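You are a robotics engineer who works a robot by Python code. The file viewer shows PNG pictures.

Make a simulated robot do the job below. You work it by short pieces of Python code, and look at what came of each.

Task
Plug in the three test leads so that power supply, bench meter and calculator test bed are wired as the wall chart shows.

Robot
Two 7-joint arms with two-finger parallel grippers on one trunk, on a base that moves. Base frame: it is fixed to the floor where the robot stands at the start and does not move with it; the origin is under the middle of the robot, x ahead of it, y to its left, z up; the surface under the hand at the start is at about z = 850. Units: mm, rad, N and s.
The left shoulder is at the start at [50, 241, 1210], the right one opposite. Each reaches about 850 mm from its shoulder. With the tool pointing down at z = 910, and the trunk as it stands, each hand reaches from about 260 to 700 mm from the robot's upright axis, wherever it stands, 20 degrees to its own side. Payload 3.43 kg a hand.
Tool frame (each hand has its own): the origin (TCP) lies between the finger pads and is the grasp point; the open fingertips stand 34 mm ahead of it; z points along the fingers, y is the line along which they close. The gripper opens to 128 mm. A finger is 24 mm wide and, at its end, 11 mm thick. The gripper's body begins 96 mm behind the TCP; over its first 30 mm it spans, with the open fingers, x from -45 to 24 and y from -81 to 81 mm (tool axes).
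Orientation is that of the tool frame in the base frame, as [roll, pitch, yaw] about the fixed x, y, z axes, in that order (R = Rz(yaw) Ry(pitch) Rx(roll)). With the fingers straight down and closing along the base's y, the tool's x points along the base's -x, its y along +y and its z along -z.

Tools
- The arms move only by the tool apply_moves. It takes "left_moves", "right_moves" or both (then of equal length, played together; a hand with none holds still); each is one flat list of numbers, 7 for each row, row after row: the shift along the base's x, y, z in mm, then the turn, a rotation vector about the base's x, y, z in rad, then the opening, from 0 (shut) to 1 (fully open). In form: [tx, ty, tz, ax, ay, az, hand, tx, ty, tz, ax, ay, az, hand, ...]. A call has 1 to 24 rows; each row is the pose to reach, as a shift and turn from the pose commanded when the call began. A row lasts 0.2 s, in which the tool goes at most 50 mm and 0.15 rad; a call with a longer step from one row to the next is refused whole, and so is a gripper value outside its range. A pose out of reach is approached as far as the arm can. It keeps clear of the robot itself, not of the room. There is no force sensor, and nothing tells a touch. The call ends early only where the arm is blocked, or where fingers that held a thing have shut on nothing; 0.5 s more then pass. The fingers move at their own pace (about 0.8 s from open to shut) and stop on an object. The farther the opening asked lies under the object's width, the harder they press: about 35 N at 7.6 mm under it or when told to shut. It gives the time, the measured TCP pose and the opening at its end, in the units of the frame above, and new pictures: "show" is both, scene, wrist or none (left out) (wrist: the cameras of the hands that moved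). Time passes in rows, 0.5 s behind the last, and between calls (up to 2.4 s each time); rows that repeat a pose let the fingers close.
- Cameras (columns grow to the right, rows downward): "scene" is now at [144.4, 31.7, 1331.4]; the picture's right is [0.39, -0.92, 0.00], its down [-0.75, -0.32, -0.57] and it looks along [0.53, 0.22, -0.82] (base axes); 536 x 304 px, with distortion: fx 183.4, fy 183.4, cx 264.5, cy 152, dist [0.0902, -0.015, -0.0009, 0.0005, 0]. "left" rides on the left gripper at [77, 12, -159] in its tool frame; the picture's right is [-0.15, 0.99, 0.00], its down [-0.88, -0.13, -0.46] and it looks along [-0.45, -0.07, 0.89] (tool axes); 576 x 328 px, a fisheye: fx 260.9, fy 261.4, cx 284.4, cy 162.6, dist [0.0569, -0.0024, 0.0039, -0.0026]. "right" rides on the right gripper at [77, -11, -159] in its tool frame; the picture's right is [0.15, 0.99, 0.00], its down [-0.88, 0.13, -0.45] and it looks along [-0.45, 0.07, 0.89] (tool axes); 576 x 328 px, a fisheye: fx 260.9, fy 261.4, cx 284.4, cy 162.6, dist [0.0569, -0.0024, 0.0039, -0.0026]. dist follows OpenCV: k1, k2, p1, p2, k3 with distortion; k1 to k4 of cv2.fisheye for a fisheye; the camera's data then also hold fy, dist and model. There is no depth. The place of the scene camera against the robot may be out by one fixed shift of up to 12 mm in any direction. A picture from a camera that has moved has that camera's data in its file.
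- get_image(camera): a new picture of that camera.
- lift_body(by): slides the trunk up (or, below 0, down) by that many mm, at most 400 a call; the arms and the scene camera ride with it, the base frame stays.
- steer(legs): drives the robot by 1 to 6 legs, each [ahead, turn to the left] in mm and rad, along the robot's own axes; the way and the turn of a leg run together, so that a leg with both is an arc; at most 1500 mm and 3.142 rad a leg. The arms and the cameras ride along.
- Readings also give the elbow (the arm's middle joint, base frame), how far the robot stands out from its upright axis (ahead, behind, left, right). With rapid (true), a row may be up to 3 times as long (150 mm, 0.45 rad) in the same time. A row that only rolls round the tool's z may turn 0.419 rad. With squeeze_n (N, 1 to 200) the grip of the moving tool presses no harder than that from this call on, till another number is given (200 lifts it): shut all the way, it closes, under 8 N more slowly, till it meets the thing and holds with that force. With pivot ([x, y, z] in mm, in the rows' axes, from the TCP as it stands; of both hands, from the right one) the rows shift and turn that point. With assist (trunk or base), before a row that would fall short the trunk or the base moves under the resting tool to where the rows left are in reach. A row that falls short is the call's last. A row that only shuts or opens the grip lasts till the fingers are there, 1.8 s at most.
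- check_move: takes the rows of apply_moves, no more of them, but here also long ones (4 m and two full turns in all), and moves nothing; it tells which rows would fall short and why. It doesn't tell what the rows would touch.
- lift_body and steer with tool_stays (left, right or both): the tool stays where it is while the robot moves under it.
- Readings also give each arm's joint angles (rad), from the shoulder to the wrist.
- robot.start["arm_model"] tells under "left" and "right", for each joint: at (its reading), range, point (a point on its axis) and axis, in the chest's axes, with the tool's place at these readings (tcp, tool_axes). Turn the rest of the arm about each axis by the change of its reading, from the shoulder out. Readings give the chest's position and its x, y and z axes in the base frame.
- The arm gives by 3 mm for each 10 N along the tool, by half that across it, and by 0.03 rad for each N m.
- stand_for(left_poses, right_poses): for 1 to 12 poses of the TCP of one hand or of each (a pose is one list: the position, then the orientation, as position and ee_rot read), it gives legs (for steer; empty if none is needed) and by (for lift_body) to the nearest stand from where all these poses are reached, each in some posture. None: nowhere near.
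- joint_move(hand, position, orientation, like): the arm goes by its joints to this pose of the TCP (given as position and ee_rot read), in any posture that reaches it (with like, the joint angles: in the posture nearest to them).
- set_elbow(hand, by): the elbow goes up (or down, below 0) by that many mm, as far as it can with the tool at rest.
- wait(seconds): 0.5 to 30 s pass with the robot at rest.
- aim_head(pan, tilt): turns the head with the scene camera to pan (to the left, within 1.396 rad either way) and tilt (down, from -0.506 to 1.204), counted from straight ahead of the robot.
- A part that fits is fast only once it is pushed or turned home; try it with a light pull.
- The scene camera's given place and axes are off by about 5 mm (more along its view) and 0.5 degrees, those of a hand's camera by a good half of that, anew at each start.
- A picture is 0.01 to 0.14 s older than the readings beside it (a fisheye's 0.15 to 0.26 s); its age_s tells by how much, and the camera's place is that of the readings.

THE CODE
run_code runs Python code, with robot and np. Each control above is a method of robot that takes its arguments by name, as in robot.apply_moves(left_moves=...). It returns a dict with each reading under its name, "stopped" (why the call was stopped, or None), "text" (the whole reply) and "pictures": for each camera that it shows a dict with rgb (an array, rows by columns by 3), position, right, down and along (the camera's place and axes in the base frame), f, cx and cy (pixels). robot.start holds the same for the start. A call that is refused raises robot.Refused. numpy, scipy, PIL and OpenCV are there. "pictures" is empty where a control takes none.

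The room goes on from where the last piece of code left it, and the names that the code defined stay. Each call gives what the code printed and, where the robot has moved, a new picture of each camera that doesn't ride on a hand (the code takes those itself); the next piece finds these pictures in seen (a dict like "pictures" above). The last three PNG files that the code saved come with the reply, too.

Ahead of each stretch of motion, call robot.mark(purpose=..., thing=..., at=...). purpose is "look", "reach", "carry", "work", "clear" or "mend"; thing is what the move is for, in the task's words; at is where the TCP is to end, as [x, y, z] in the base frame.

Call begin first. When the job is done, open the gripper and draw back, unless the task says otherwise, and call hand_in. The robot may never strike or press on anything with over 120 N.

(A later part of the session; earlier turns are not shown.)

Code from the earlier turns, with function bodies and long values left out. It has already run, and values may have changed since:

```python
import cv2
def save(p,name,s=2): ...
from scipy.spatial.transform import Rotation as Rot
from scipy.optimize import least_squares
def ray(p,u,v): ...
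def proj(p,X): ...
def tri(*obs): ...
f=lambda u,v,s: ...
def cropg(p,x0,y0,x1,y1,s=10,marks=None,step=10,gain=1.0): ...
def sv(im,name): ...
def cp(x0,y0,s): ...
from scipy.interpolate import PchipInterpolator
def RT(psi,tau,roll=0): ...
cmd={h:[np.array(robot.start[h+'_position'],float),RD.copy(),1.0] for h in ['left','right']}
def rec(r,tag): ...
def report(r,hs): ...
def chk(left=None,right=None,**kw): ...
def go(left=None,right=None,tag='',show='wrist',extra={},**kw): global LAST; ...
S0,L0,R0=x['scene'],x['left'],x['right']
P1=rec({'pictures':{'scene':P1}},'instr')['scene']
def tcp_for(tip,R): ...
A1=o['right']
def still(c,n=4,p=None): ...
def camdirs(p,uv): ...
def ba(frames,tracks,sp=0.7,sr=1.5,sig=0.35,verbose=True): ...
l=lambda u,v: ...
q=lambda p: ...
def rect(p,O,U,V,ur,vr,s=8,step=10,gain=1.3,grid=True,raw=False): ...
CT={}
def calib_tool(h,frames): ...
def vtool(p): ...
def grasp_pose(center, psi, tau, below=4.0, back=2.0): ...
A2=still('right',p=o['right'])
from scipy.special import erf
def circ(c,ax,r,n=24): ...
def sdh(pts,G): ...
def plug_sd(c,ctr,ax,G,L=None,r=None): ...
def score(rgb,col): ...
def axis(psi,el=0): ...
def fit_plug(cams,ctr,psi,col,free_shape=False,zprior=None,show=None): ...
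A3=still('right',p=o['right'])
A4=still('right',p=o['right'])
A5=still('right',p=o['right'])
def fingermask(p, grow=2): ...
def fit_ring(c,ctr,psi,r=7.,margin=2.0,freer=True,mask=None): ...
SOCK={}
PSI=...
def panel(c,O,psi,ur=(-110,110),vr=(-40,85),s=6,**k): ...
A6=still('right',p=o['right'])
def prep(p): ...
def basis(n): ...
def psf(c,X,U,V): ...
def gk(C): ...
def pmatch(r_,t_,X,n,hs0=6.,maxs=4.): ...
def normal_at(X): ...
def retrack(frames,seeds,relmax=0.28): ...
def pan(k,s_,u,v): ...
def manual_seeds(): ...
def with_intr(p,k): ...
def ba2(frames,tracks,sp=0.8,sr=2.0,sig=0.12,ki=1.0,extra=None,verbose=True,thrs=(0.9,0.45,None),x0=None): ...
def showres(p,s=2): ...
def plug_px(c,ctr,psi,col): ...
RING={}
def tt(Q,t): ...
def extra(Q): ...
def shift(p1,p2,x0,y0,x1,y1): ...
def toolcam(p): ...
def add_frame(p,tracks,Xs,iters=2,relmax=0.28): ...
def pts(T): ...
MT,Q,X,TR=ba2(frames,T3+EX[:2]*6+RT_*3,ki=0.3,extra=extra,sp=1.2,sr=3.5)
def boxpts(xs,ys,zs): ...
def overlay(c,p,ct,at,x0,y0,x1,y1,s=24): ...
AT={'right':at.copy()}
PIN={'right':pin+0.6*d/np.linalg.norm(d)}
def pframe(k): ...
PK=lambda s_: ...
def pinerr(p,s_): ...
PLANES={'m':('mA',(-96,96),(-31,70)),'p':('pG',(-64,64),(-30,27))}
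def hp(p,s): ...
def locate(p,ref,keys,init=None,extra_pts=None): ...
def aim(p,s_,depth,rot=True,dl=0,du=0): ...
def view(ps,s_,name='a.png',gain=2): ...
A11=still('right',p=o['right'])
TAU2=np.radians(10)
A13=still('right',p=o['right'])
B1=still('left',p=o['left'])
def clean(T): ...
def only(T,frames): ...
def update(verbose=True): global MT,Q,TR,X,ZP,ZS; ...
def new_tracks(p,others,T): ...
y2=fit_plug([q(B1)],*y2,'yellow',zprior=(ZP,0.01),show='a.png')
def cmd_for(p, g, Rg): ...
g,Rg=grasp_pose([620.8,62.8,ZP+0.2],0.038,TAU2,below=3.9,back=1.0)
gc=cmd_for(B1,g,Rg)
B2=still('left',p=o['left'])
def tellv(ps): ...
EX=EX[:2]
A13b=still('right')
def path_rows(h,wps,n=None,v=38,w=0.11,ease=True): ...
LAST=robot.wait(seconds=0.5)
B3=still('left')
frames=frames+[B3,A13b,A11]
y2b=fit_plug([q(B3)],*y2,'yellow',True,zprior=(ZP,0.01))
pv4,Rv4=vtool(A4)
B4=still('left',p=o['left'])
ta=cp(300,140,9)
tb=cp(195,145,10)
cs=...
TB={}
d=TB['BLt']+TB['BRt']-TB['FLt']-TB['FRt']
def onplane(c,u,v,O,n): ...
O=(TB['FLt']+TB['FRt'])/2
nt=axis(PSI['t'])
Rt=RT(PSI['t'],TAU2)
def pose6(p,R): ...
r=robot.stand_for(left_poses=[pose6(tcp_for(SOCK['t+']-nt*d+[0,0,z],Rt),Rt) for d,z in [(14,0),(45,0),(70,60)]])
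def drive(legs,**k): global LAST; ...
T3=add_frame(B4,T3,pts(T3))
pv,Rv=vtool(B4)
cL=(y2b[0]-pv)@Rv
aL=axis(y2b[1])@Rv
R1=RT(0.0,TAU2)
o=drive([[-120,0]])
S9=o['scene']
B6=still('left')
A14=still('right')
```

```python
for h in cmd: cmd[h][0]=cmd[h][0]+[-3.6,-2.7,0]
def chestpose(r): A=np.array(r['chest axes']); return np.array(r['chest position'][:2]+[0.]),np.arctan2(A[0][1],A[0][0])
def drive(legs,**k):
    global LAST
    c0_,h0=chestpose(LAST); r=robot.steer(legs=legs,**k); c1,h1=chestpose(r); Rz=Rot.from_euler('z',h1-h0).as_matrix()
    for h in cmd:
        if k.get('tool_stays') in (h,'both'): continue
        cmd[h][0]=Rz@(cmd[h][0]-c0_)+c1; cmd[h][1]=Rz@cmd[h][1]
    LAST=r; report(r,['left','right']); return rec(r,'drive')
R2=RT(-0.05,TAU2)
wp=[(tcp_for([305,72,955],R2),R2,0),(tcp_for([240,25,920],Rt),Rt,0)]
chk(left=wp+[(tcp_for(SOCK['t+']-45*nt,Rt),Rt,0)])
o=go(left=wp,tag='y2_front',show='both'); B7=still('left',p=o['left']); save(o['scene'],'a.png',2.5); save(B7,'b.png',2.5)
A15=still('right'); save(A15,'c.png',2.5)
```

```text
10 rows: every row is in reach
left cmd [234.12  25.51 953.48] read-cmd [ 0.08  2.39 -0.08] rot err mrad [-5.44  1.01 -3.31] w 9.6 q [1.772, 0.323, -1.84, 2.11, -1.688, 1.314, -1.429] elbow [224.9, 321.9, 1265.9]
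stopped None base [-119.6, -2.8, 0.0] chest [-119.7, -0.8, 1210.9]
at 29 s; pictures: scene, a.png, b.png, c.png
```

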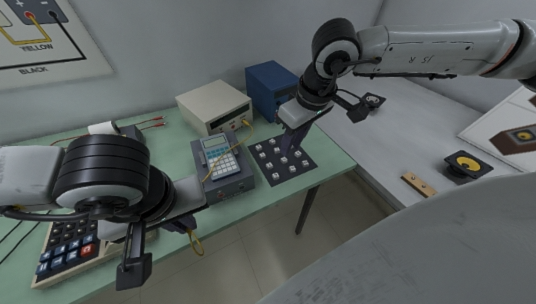

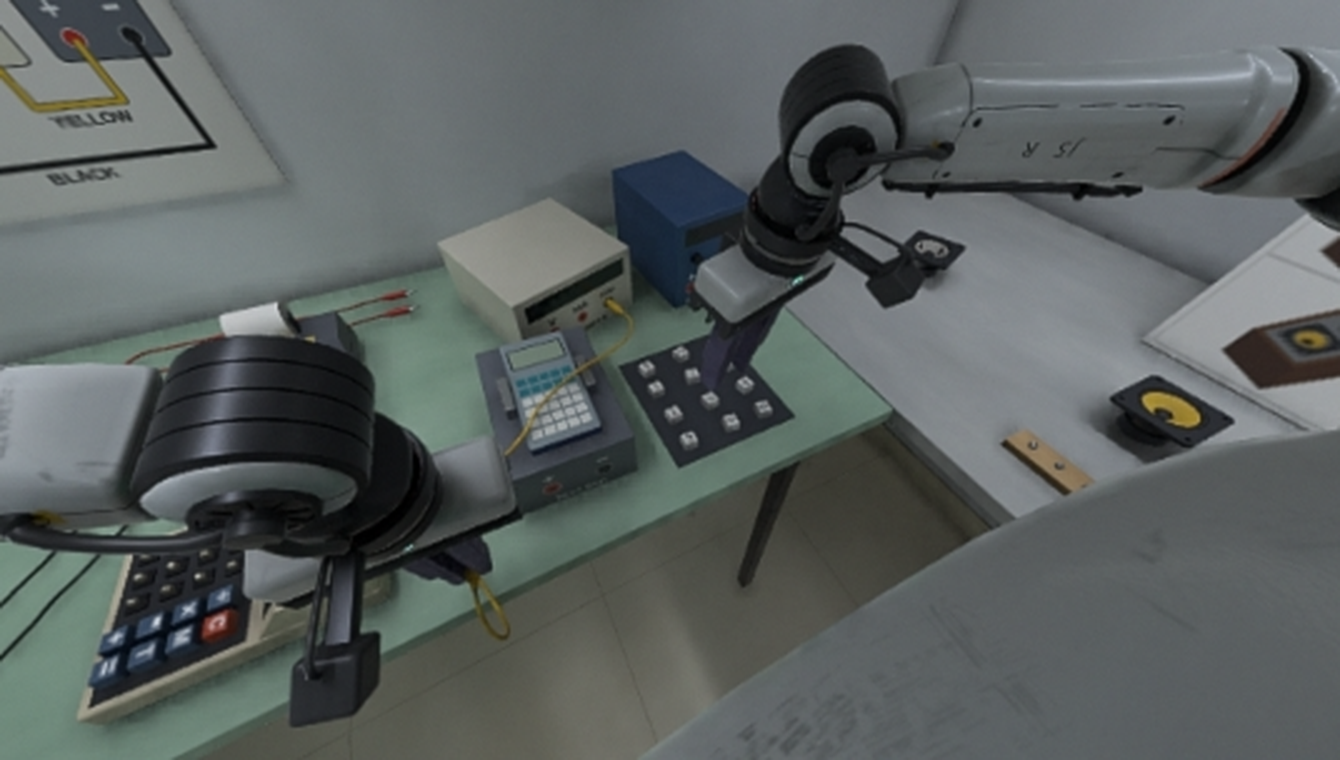

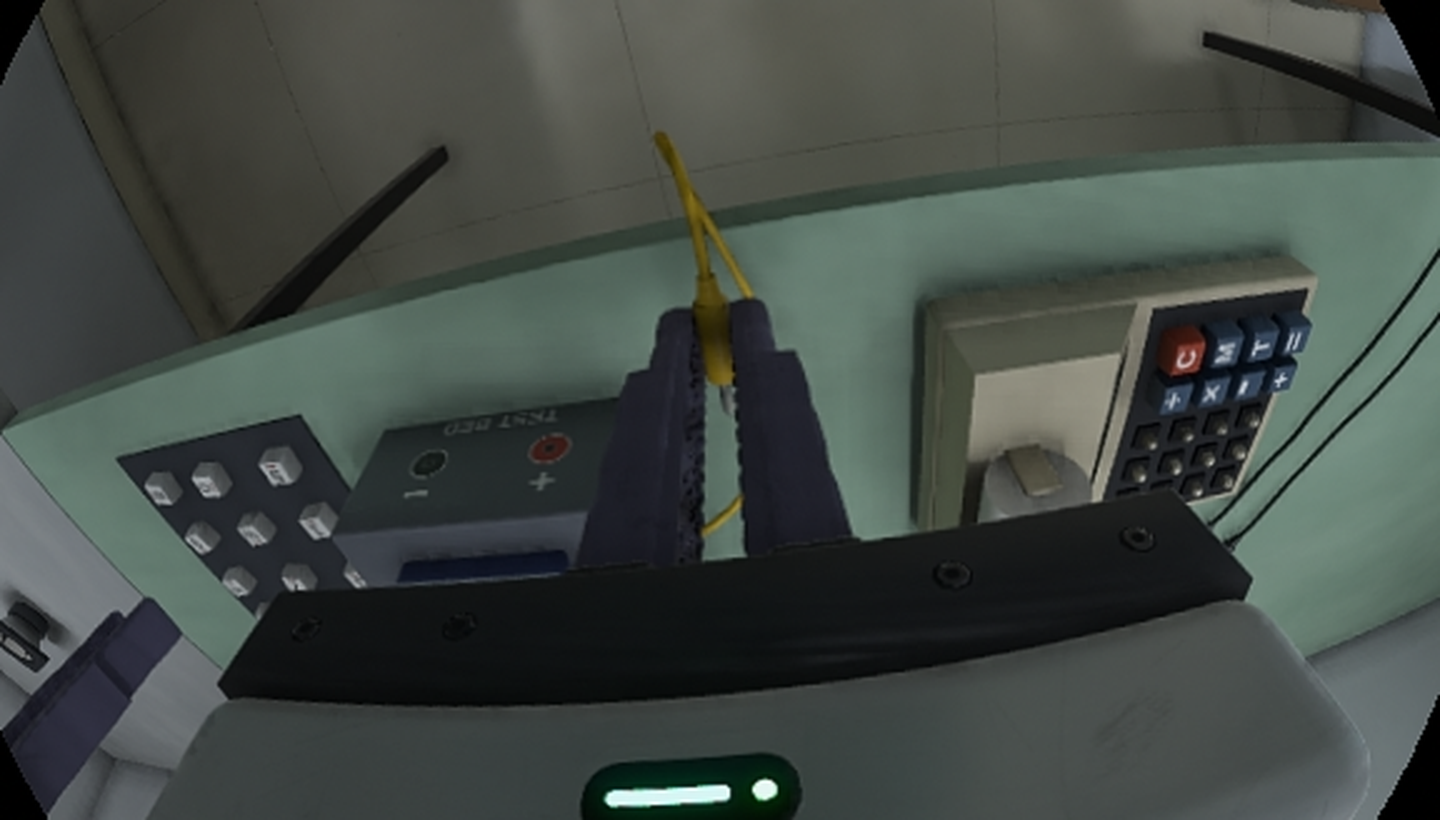

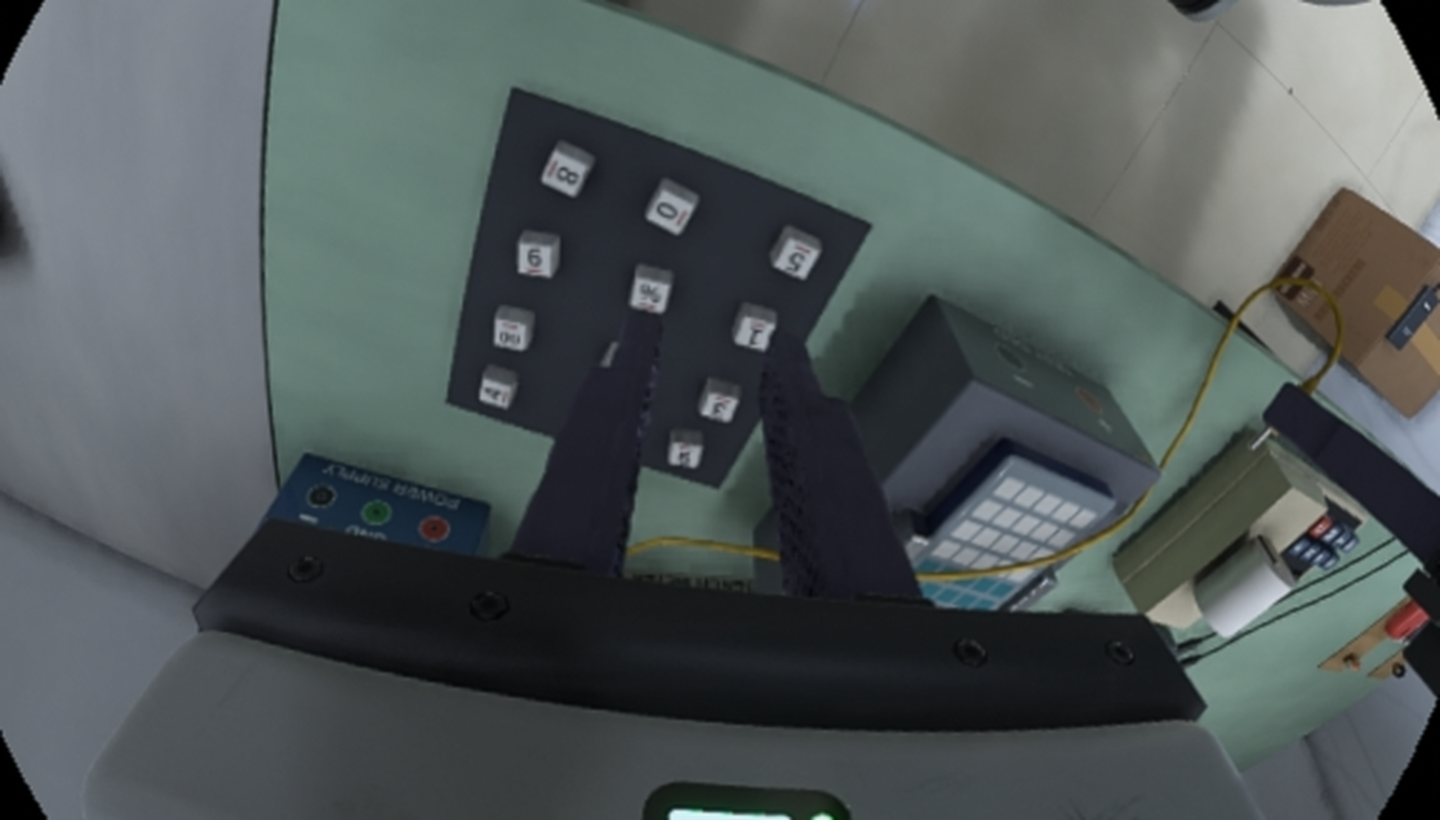

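```python
for p in [B6,A15,S9,B7]: T3=add_frame(p,T3,pts(T3),iters=3)
frames=frames+[B6,A15,S9,B7]
T3=clean(new_tracks(A15,[A13b,R0,B7,B6],T3)); T3=clean(new_tracks(B7,[B6,S9,A15,S0],T3))
update()
def ring_fit2(c,ctr,psi,r=8.25,r2=9.3):
    # ring with a light rim on a dark panel
    n=axis(psi); U=np.array([np.sin(psi),-np.cos(psi),0]); V=np.array([0,0,1.]); ctr=np.array(ctr,float); fm=fingermask(c,1)
    for it in range(4):
        u=proj(c,ctr)[0]; H,W=c['rgb'].shape[:2]
        yy,xx=np.mgrid[max(int(u[1])-22,0):min(int(u[1])+22,H),max(int(u[0])-22,0):min(int(u[0])+22,W)]; G=np.c_[xx.ravel(),yy.ravel()]
        G=G[(sdh(proj(c,circ(ctr,n,r2,40)),G)<2.0)&~fm[G[:,1],G[:,0]]]
        y=c.get('rgbf',c['rgb'])[G[:,1],G[:,0]].astype(float); Y=y@[.299,.587,.114]; y=np.c_[Y,0.4*(y[:,0]-Y),0.4*(y[:,2]-Y)]
        def res(x):
            cc=ctr+x[0]*U+x[1]*V; ds=[sdh(proj(c,circ(cc,n,rr,32)),G) for rr in (r,r2,2.1,3.3)]; out=[]
            for k,s_ in ((0,0.7+x[2]+(0.4 if it==0 else 0)),(1,1.3),(2,1.3)):
                A=np.c_[np.array([0.5-0.5*erf(d/s_/1.414) for d in (ds if k==0 else [ds[0],ds[3]])]).T,np.ones(len(G))]; out.append(A@np.linalg.lstsq(A,y[:,k],rcond=None)[0]-y[:,k])
            return np.r_[np.concatenate(out),x[2]*20]
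        s=least_squares(res,np.zeros(3),loss='soft_l1',f_scale=5); ctr=ctr+s.x[0]*U+s.x[1]*V
    return proj(c,ctr)[0]
nt=axis(PSI['t'])
for k,ob in {'t+':[(B7,f(549,448,2.5)),(A15,f(1088,400,2.5)),(S9,f(551,488,2.5)),(S0,ta(238,770)),(P1,tb(430,916))],'t-':[(B7,f(429,463,2.5)),(A15,f(1013,356,2.5)),(S9,f(603,468,2.5)),(S0,ta(490,898)),(P1,tb(665,806))]}.items():
    RING[k]=[(p['id'],*ring_fit2(q(p),onplane(q(p),*u,SOCK['t0'],nt),PSI['t'])) for p,u in ob]
    SOCK[k],e=tri(*[(Q[k_[0]],k_[1],k_[2]) for k_ in RING[k][:3]]); print(k,SOCK[k],e,*tri(*[(Q[k_[0]],k_[1],k_[2]) for k_ in RING[k]]))
SOCK['t0']=(SOCK['t+']+SOCK['t-'])/2; print(np.linalg.norm(SOCK['t+']-SOCK['t-']))
sv(np.hstack([panel(q(p),SOCK['t0'],PSI['t'],(-75,75),(-40,55),s=5.5,gain=1.8) for p in [B7,A15]]),'a.png')
sv(np.hstack([overlay(q(A15),B7,cL,aL,495,140,540,190,16),overlay(q(B7),B7,cL,aL,268,100,303,180,10)]),'b.png')
tellv([B4,B6,B7,A15])
```

```text
still matches 228
still matches 62
drive matches 229
y2_front matches 31
new tracks 22
new tracks 28
tracks 509 rms 0.16755824372657555 median 0.09736354153696633
scene [ 3.99 -0.13 -1.92 -0.53 -4.39  2.61] [ 1.12  0.44 -0.47 -0.41  0.58 -0.12]
left [ 1.2   2.85  0.55 -4.99 -1.68  0.62] [ 1.72 -0.43 -0.41 -0.06 -0.46 -0.54]
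right [ 2.06  1.03 -1.    5.01  0.36 -0.53] [-0.06 -0.7  -0.19  0.11  0.73 -0.2 ]
0 scene start 377 [-0.51  0.16 -0.21  2.24  0.13 -0.09] 0.086
1 left start 214 [-0.56 -0.5   0.51  1.09 -1.62  0.05] 0.120
2 right start 203 [-1.06 -0.09  0.56 -0.42 -0.57  0.28] 0.100
3 scene chart 130 [-0.76 -0.68  0.54  1.51  1.81  0.97] 0.100
4 scene instr 344 [ 0.22 -0.26 -0.72 -1.44  0.2   0.18] 0.111
6 right y1_above 118 [ 0.3   0.53  1.17 -0.18  6.9  -0.98] 0.085
7 right y1_near 111 [ 0.9  -1.11  0.73  2.43  6.33  1.44] 0.072
8 right y1_at 84 [-0.22  0.24  1.59 -1.48  2.53 -0.18] 0.102
9 right y1_shut 89 [-0.59 -0.37  0.91 -1.59  1.72  0.4 ] 0.094
11 right y1_carry 195 [ 0.02 -1.17 -1.58  4.08 -2.72  1.06] 0.108
13 right y1_pre 75 [-0.28  0.73 -1.78  1.14  1.12  1.05] 0.066
23 right y2_above 128 [-0.7   0.08 -0.85 -1.96 -8.89  7.8 ] 0.081
24 left y2_above 89 [-0.58  1.75  2.26 -3.78 10.37 -0.14] 0.138
25 left y2_at 81 [ 0.71 -1.12  3.94  0.5   0.4   0.3 ] 0.097
29 left still 75 [-0.41 -0.58 -0.98 -0.49 -1.67  0.04] 0.093
28 right still 121 [ 0.79 -0.43 -0.24  1.89 -1.58 -0.82] 0.072
20 right y1_pull 45 [ 0.18  0.22 -0.42 -0.01  3.03 -0.15] 0.072
34 left still 258 [ 1.38  0.59 -1.27 -1.03  0.6  -2.15] 0.116
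38 right still 75 [ 0.42  1.57 -0.16 -0.24 -0.18 -0.53] 0.129
33 scene drive 250 [ 0.5  -0.18  0.09 -1.63  0.58  0.13] 0.098
37 left y2_front 56 [ 0.37  0.54  1.16 -0.78 -2.85  0.01] 0.083
right cam in tool [  77.09   -9.25 -159.45] -> [  78.36  -11.44 -157.62    0.8 ] res [-0.2   0.59 -0.47  0.63  0.1  -0.15  0.46 -1.12  0.51 -0.87  0.73]
left cam in tool [  74.32   11.94 -160.38] -> [  74.28    9.9  -157.58    0.54] res [-0.26 -0.5  -0.52  0.84  0.14  0.12  0.49 -0.49 -0.02 -0.82  1.12]
ZP 856.9789596463947 ZS 884.5853640616949 psi m 0.26506437738262967 [np.float64(1.2920509855756563), np.float64(-0.7859312072639568), np.float64(0.1572035556245055)]
t+ [297.36 -56.84 886.  ] [0.2, 0.1, 0.2] [297.37 -56.79 886.  ] [0.1, 0.1, 0.3, 0.1, 0.2]
t- [ 292.2  -116.32  885.72] [0.2, 0.2, 0.1] [ 292.2  -116.28  885.73] [0.2, 0.2, 0.1, 0.2, 0.2]
59.70189835625948
y2_shut [614.95  62.97 889.8 ] -cmd [-2.03  3.41  2.11] -read [-1.35  1.27  2.5 ] rot-cmd [ 0.67 -5.57  2.56]
still [ 336.46  104.11 1085.65] -cmd [-1.53  1.51  2.17] -read [1.56 1.61 0.35] rot-cmd [-1.2  -0.89 -1.89]
y2_front [233.79  30.53 955.73] -cmd [-0.33  5.02  2.25] -read [-0.41  2.63  2.33] rot-cmd [-4.54 -1.82 -1.81]
still [ 286.85 -269.09  999.23] -cmd [3.48 2.42 0.97] -read [2.05 3.41 2.63] rot-cmd [ 0.99  2.02 -2.55]
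at 29 s; pictures: a.png, b.png
```

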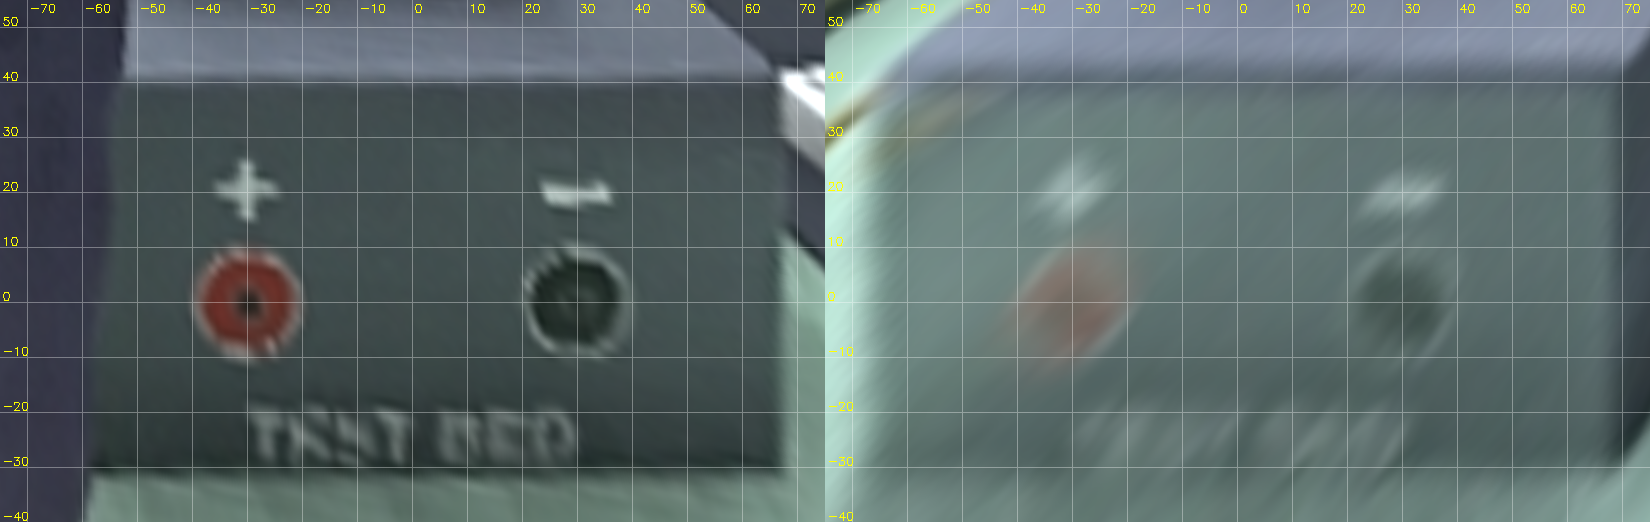

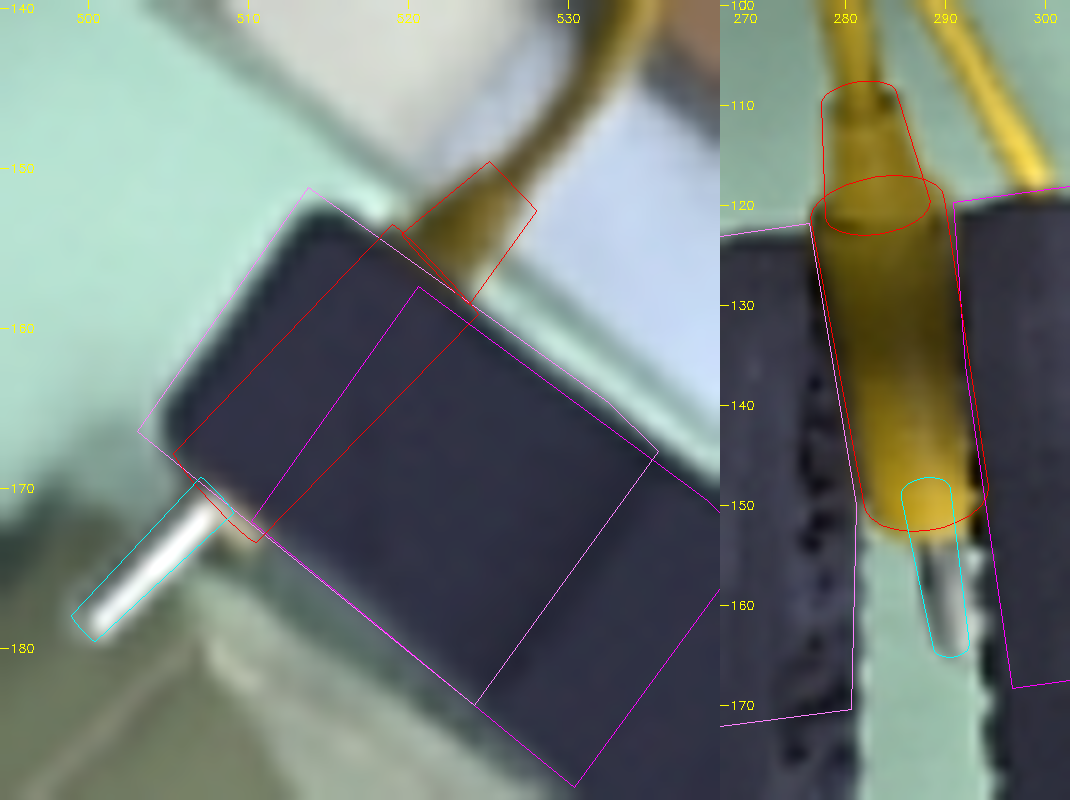

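```python
PIN['left']=cL+28.8*aL+[0,0.1,0]; d=CT['left'][0]-PIN['left']; PIN['left']=PIN['left']+0.3*d/np.linalg.norm(d)
tp,Rn=aim(B7,'t+',-6)
o=go(left=[(tp-14*nt+[0,12,6],Rn,0),(tp,Rn,0)],n=6,tag='y2_pre'); B8=still('left',p=o['left']); A16=still('right')
PLANES['t']=('t0',(-66,66),(-34,45))
T3=add_frame(B8,T3,pts(T3),iters=3); pinerr(B8,'t+')
def frame_pts(p,T):
    J=[(tt(Q,[k for k in t if k[0]!=p['id']]),k[1:]) for t in T for k in t if k[0]==p['id'] and len(t)>2]
    return np.array([j[0] for j in J]),np.array([j[1] for j in J])
locate(B8,B7,['t'],init=q(B8),extra_pts=frame_pts(B8,T3)); pinerr(B8,'t+')
print(shift(A15,A16,180,40,300,110))
Q[A16['id']]=dict(q(A15),rgb=A16['rgb'],rgbf=A16['rgbf'],id=A16['id']); Q[A16['id']].pop('lum',None)
def view(ps,s_,name='a.png',gain=2):
    sv(np.hstack([cropg(p,262,104,310,196,10,gain=gain,marks=np.r_[proj(q(p),SOCK[s_]),proj(toolcam(p),PIN[p['cam']])]) for p in ps]),name)
view([B8],'t+'); u=proj(q(A16),SOCK['t+'])[0].astype(int)
sv(overlay(q(A16),B8,cL,aL,u[0]-15,u[1]-35,u[0]+40,u[1]+15,16),'b.png'); save(B8,'c.png',2.5)
```

```text
y2_front pin (in, left, up) [-37.22  81.48  37.79] axis yaw/pitch mrad [-1.82 -3.99]
left cmd [258.07 -58.41 915.56] read-cmd [-0.47  1.21 -2.06] rot err mrad [-3.39  1.82 -0.8 ] w 9.6 q [1.662, 0.04, -1.855, 1.782, -1.723, 1.292, -1.452] elbow [239.5, 233.3, 1231.6]
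stopped None base [-119.6, -2.8, 0.0] chest [-119.6, -0.7, 1210.9]
y2_pre matches 43
y2_pre pin (in, left, up) [-5.92 -1.01  0.06] axis yaw/pitch mrad [-1.18  3.65]
locate y2_pre [-0.11  0.4  -0.09 -0.62 -0.78 -0.5 ] n 1206 rel 0.48
y2_pre pin (in, left, up) [-5.93 -0.78  0.09] axis yaw/pitch mrad [-1.68  4.48]
(array([-0.03,  0.03], dtype=float32), 0.9996798617483457)
at 31 s; pictures: scene, a.png, b.png, c.png
```

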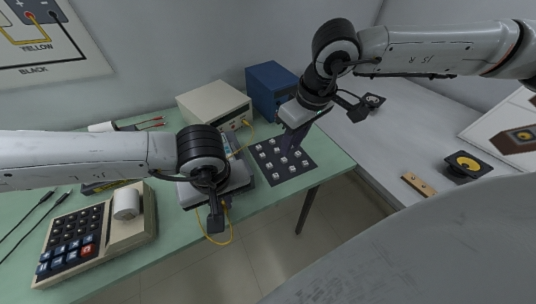

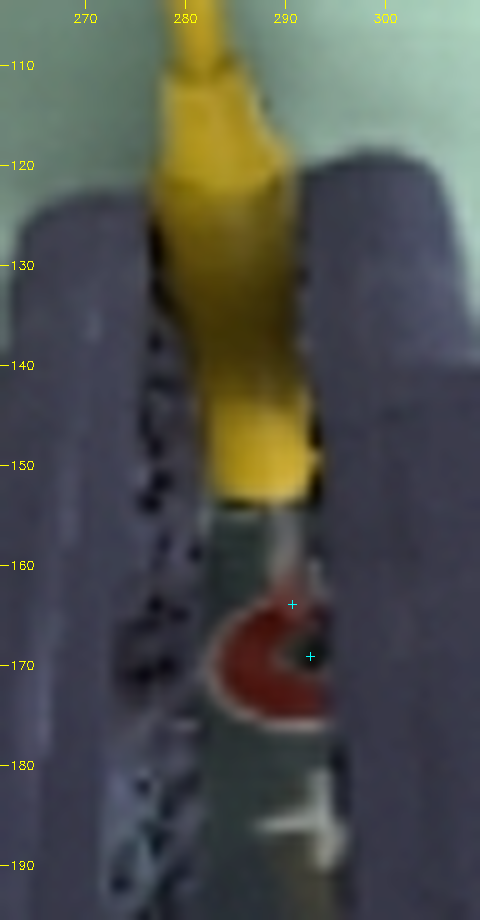

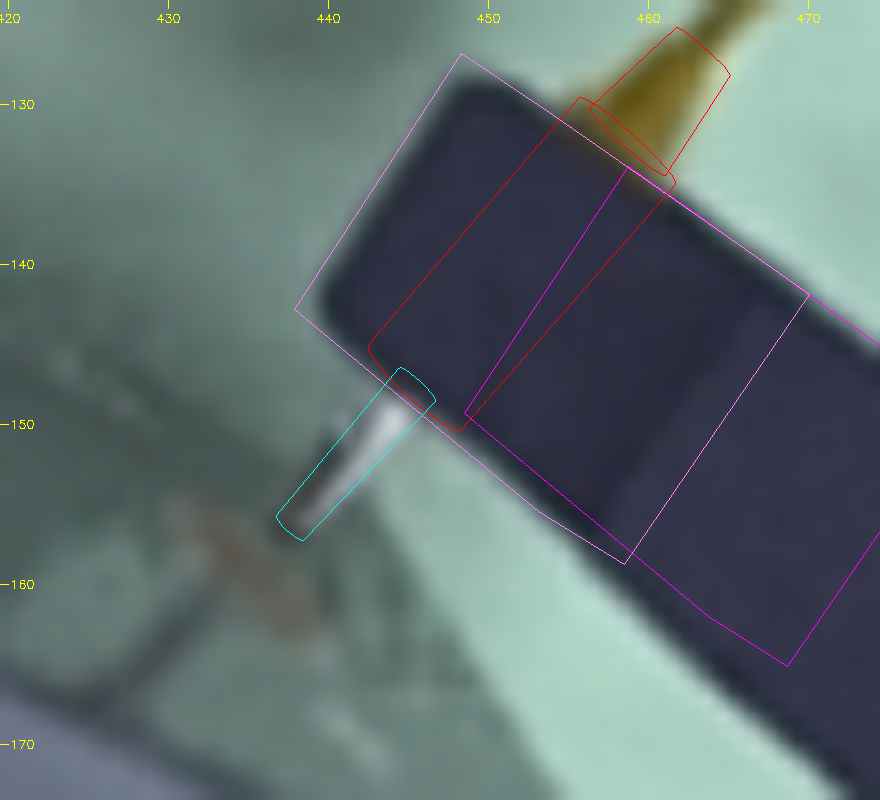

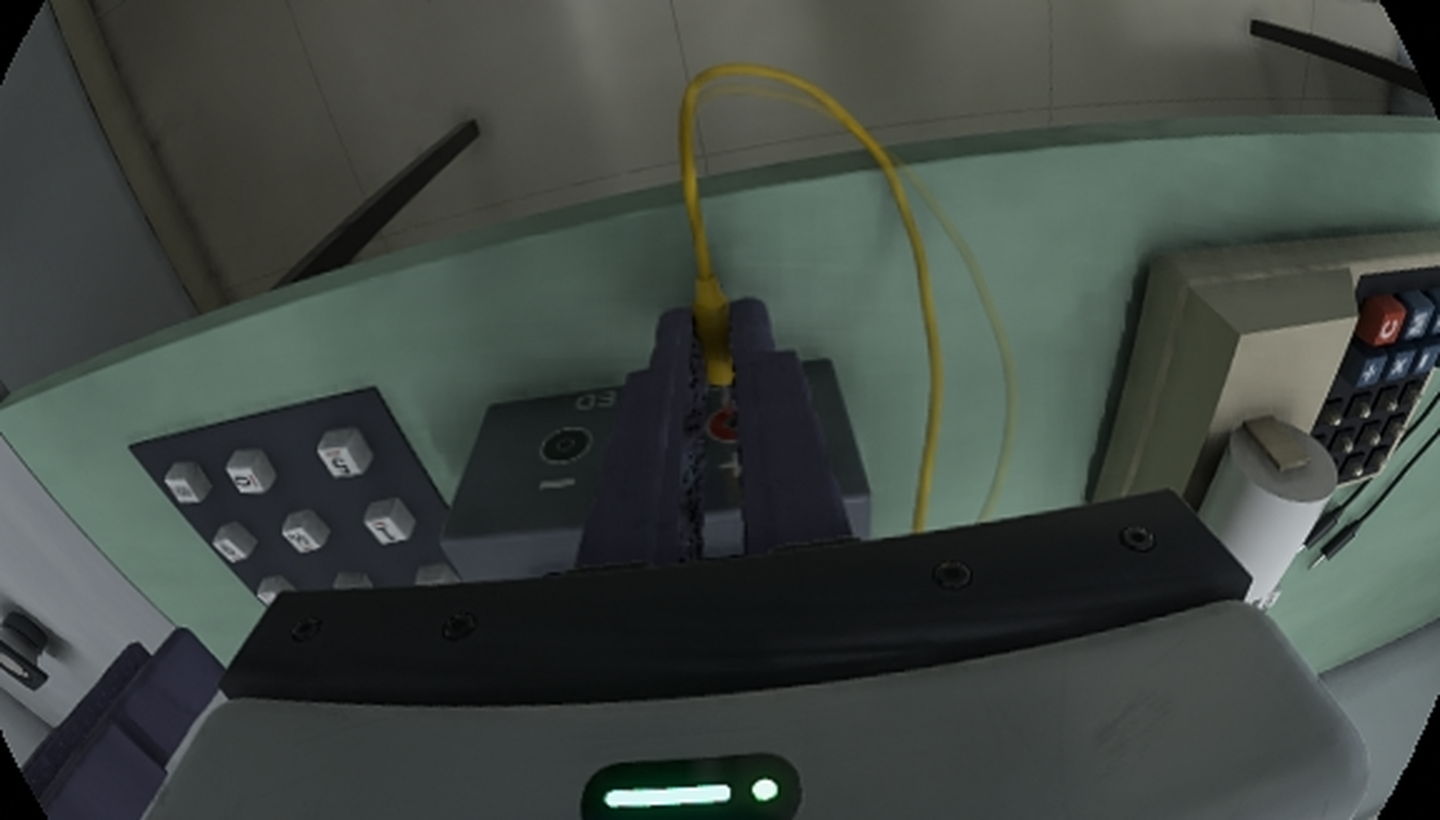

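```python
def still(c,n=3,p=None):
    robot.get_image(camera=c)
    ps=[robot.get_image(camera=c)['pictures'][c] for i in range(n)]
    m=np.mean([q_['rgb'].astype(float) for q_ in ps],0)
    if p is None: p=rec({'pictures':{c:ps[-1]}},'still')[c]
    for k in ['position','right','down','along']: p[k]=ps[-1][k]
    p['rgb']=np.round(m).astype(np.uint8); p['rgbf']=m; return p
def reloc(p,ref,keys,s_):
    T=add_frame(p,T3,pts(T3)); pinerr(p,s_); locate(p,ref,keys,init=q(p)); return pinerr(p,s_)
tp1,Rn=aim(B8,'t+',-2,rot=False,du=0.3,dl=0.1); tp2,_=aim(B8,'t+',4.0,rot=False,du=0.3,dl=0.1)
robot.mark(purpose='work',thing='yellow test lead, second plug into test bed +',at=list(map(float,tp2+11*nt)))
o=go(left=[(tp1,Rn,0),(tp2,Rn,0)],n=5,tag='y2_in4'); B9=still('left',p=o['left'])
reloc(B9,B8,['t'],'t+'); view([B8,B9],'t+')
A17=still('right'); sv(np.hstack([cropg(p,u[0]-15,u[1]-35,u[0]+40,u[1]+15,12,gain=1.7) for p in [A16,A17]]),'b.png')
```

```text
y2_pre pin (in, left, up) [-5.93 -0.78  0.09] axis yaw/pitch mrad [-1.68  4.48]
y2_pre pin (in, left, up) [-5.93 -0.78  0.09] axis yaw/pitch mrad [-1.68  4.48]
left cmd [268.04 -58.39 915.77] read-cmd [-1.24  1.79  0.33] rot err mrad [-4.28  2.9  -3.97] w 9.6 q [1.66, 0.047, -1.852, 1.752, -1.712, 1.288, -1.491] elbow [240.0, 234.9, 1232.7]
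stopped None base [-119.6, -2.8, 0.0] chest [-119.9, -0.9, 1210.9]
y2_in4 matches 41
y2_in4 pin (in, left, up) [ 2.23 -0.05  0.73] axis yaw/pitch mrad [-2.81 -3.68]
locate y2_in4 [ -1.21   3.42  -1.64  -9.39 -10.43 -10.52] n 2216 rel 0.25
y2_in4 pin (in, left, up) [2.54 0.37 0.71] axis yaw/pitch mrad [-13.31   7.59]
at 32 s; pictures: scene, a.png, b.png
```

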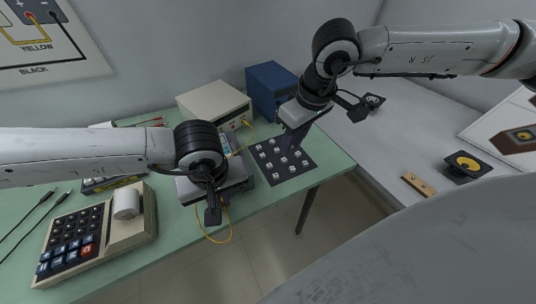

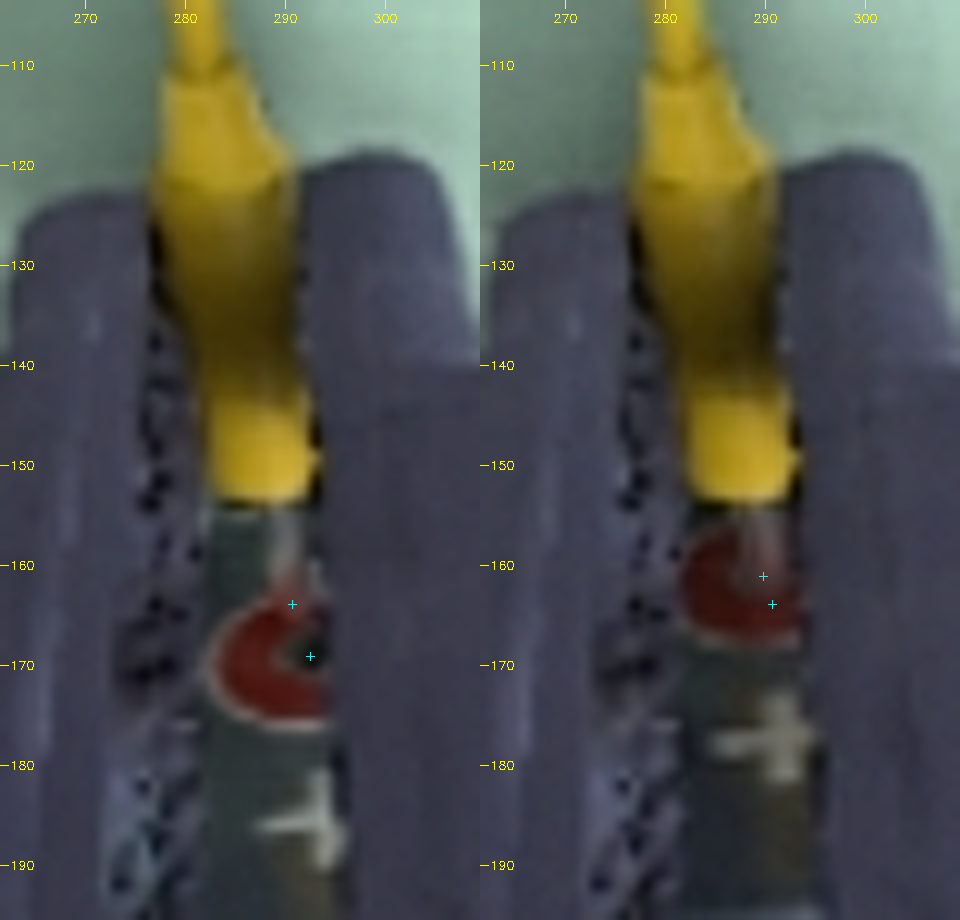

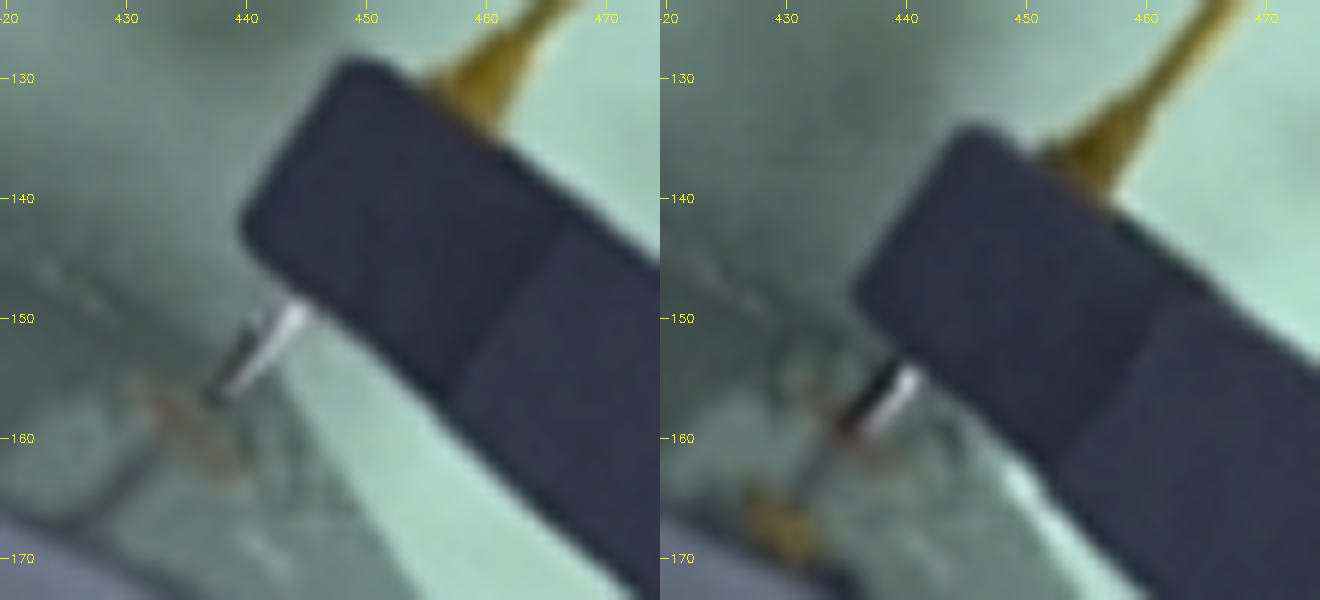

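```python
o=go(left=[(cmd['left'][0]+14.5*nt,Rn,0)],n=6,tag='y2_home'); B10=still('left',p=o['left'])
add_frame(B10,T3,pts(T3)); pinerr(B10,'t+'); view([B8,B9,B10],'t+')
A18=still('right'); sv(np.hstack([cropg(p,u[0]-25,u[1]-35,u[0]+40,u[1]+25,12,gain=1.7) for p in [A17,A18]]),'b.png'); print('test bed shift px',shift(A16,A18,385,180,445,220))
```

```text
left cmd [282.48 -59.64 915.77] read-cmd [-4.08  1.94 -0.17] rot err mrad [-0.57 11.61 -3.44] w 9.6 q [1.655, 0.044, -1.848, 1.702, -1.693, 1.288, -1.541] elbow [241.1, 234.2, 1231.2]
stopped None base [-119.6, -2.8, 0.0] chest [-121.1, -0.8, 1209.8]
y2_home matches 44
y2_home pin (in, left, up) [13.15 -0.26  0.63] axis yaw/pitch mrad [ -3.03 -13.77]
test bed shift px (array([-0.45,  0.16], dtype=float32), 0.9898483506899666)
at 33 s; pictures: scene, a.png, b.png
```

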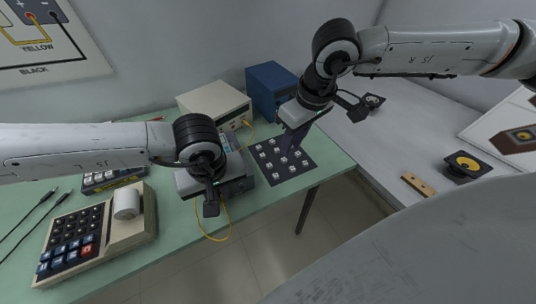

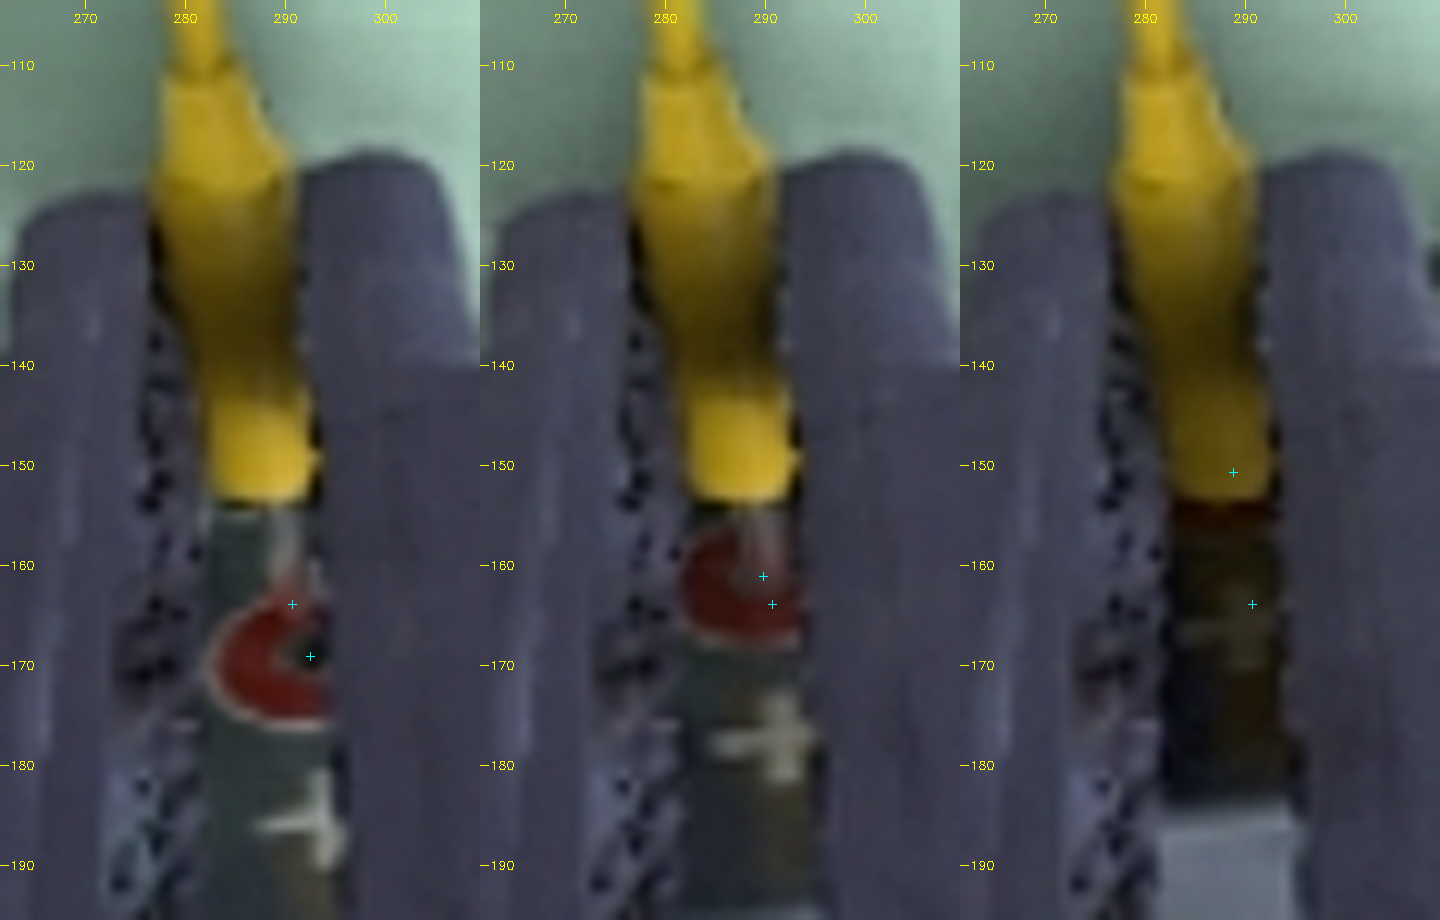

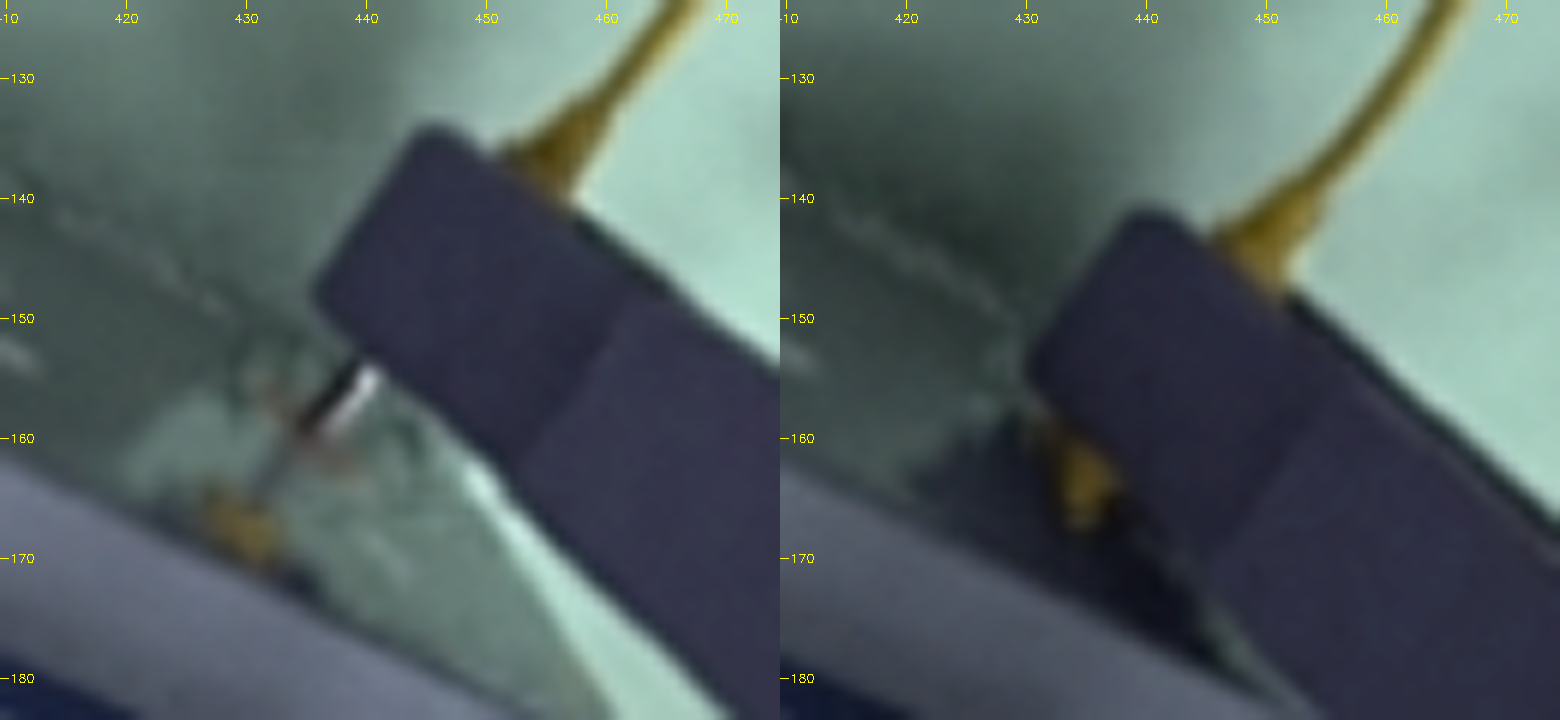

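```python
o=go(left=[(cmd['left'][0]+2.2*nt,Rn,0)],n=2,tag='y2_home2'); B11=still('left',p=o['left'])
add_frame(B11,T3,pts(T3)); pinerr(B11,'t+'); view([B9,B10,B11],'t+',gain=2.6)
A19=still('right'); print('test bed shift px',shift(A16,A19,385,180,445,220),'keys',shift(A16,A19,290,80,340,140))
print('panel shift in hand cam',shift(B10,B11,200,145,238,190))
```

```text
left cmd [284.68 -59.83 915.77] read-cmd [-6.18  2.13 -0.07] rot err mrad [-1.21 15.68 -3.6 ] w 9.6 q [1.655, 0.044, -1.848, 1.698, -1.691, 1.288, -1.546] elbow [241.1, 234.2, 1231.2]
stopped None base [-119.6, -2.8, 0.0] chest [-121.5, -0.8, 1209.8]
y2_home2 matches 46
y2_home2 pin (in, left, up) [14.3   0.09  0.6 ] axis yaw/pitch mrad [ -2.76 -10.61]
test bed shift px (array([-0.64,  0.14], dtype=float32), 0.9947859711176839) keys (array([-0.24,  0.18], dtype=float32), 0.9956996776223687)
panel shift in hand cam (array([-0.39, -1.12], dtype=float32), 0.9479878433284616)
at 34 s; pictures: scene, a.png
```

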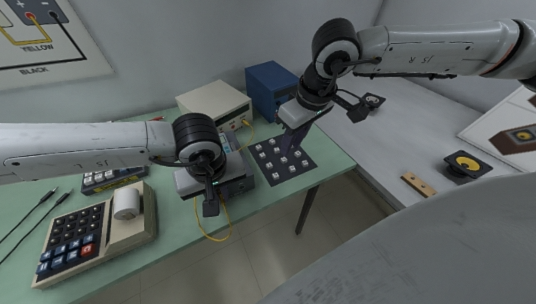

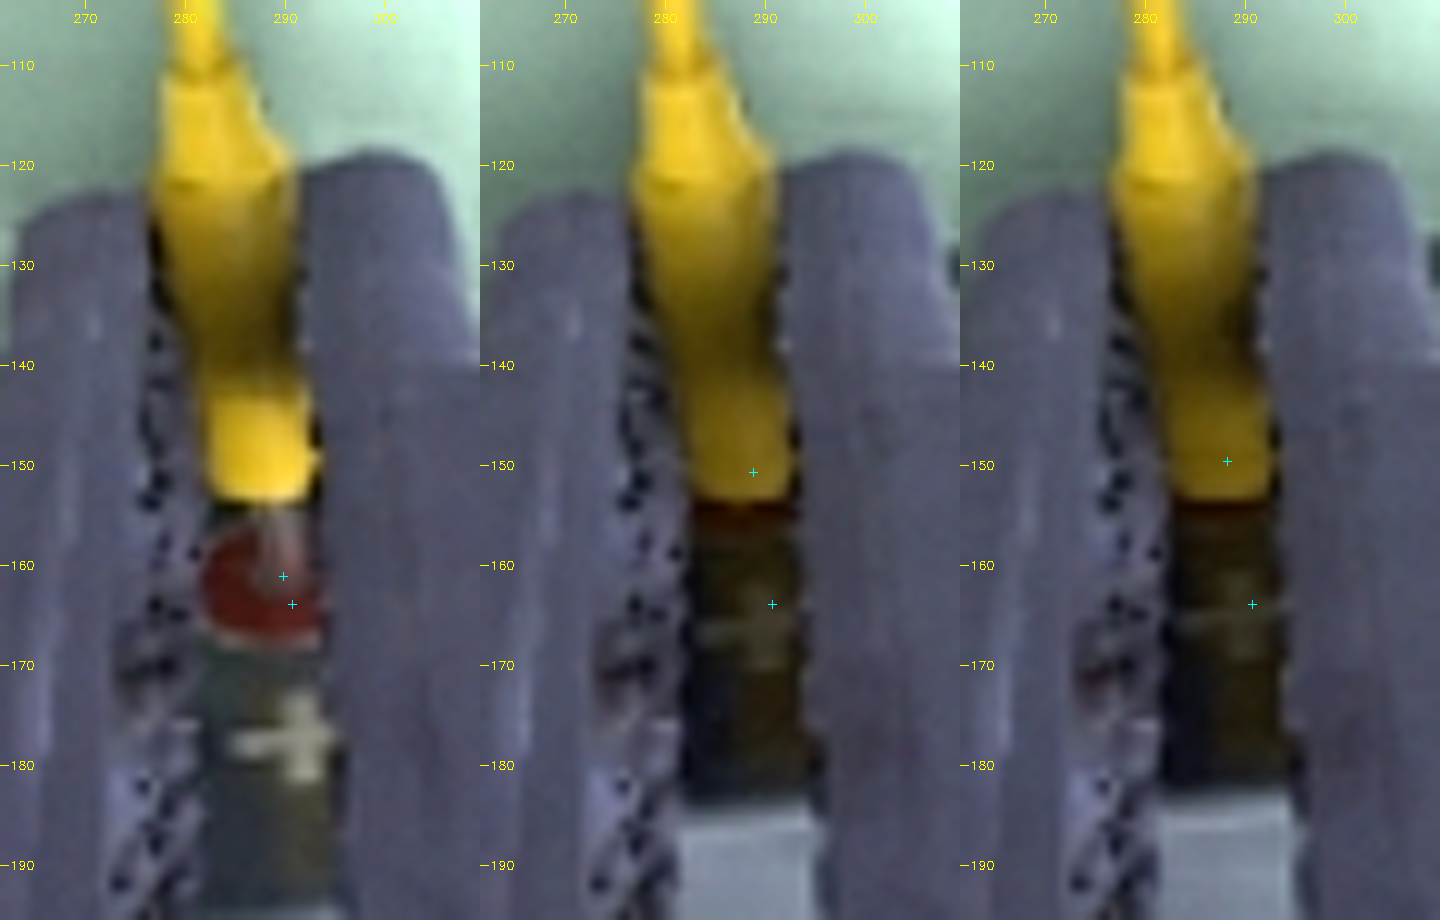

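```python
o=go(left=[(cmd['left'][0]+1.2*nt,Rn,0)],n=2,tag='y2_home3'); B12=still('left',p=o['left'])
add_frame(B12,T3,pts(T3)); pinerr(B12,'t+'); view([B10,B11,B12],'t+',gain=2.6)
A19=still('right'); print('test bed shift px',shift(A16,A19,385,180,445,220),'keys',shift(A16,A19,290,80,340,140))
print('panel shift in hand cam',shift(B11,B12,200,145,238,190))
```

```text
left cmd [285.87 -59.93 915.77] read-cmd [-7.27  2.23 -0.07] rot err mrad [-1.11 16.68 -5.6 ] w 9.6 q [1.653, 0.044, -1.847, 1.696, -1.688, 1.288, -1.55] elbow [243.9, 238.0, 1231.0]
stopped None base [-119.6, -2.8, 0.0] chest [-121.6, -0.8, 1209.8]
y2_home3 matches 45
y2_home3 pin (in, left, up) [14.33  0.17  0.62] axis yaw/pitch mrad [ -3.95 -14.22]
test bed shift px (array([-0.89,  0.2 ], dtype=float32), 0.9932113499426497) keys (array([-0.31,  0.29], dtype=float32), 0.9919481611322035)
panel shift in hand cam (array([0.02, 0.02], dtype=float32), 0.9982489615451234)
at 34 s; pictures: scene, a.png
```

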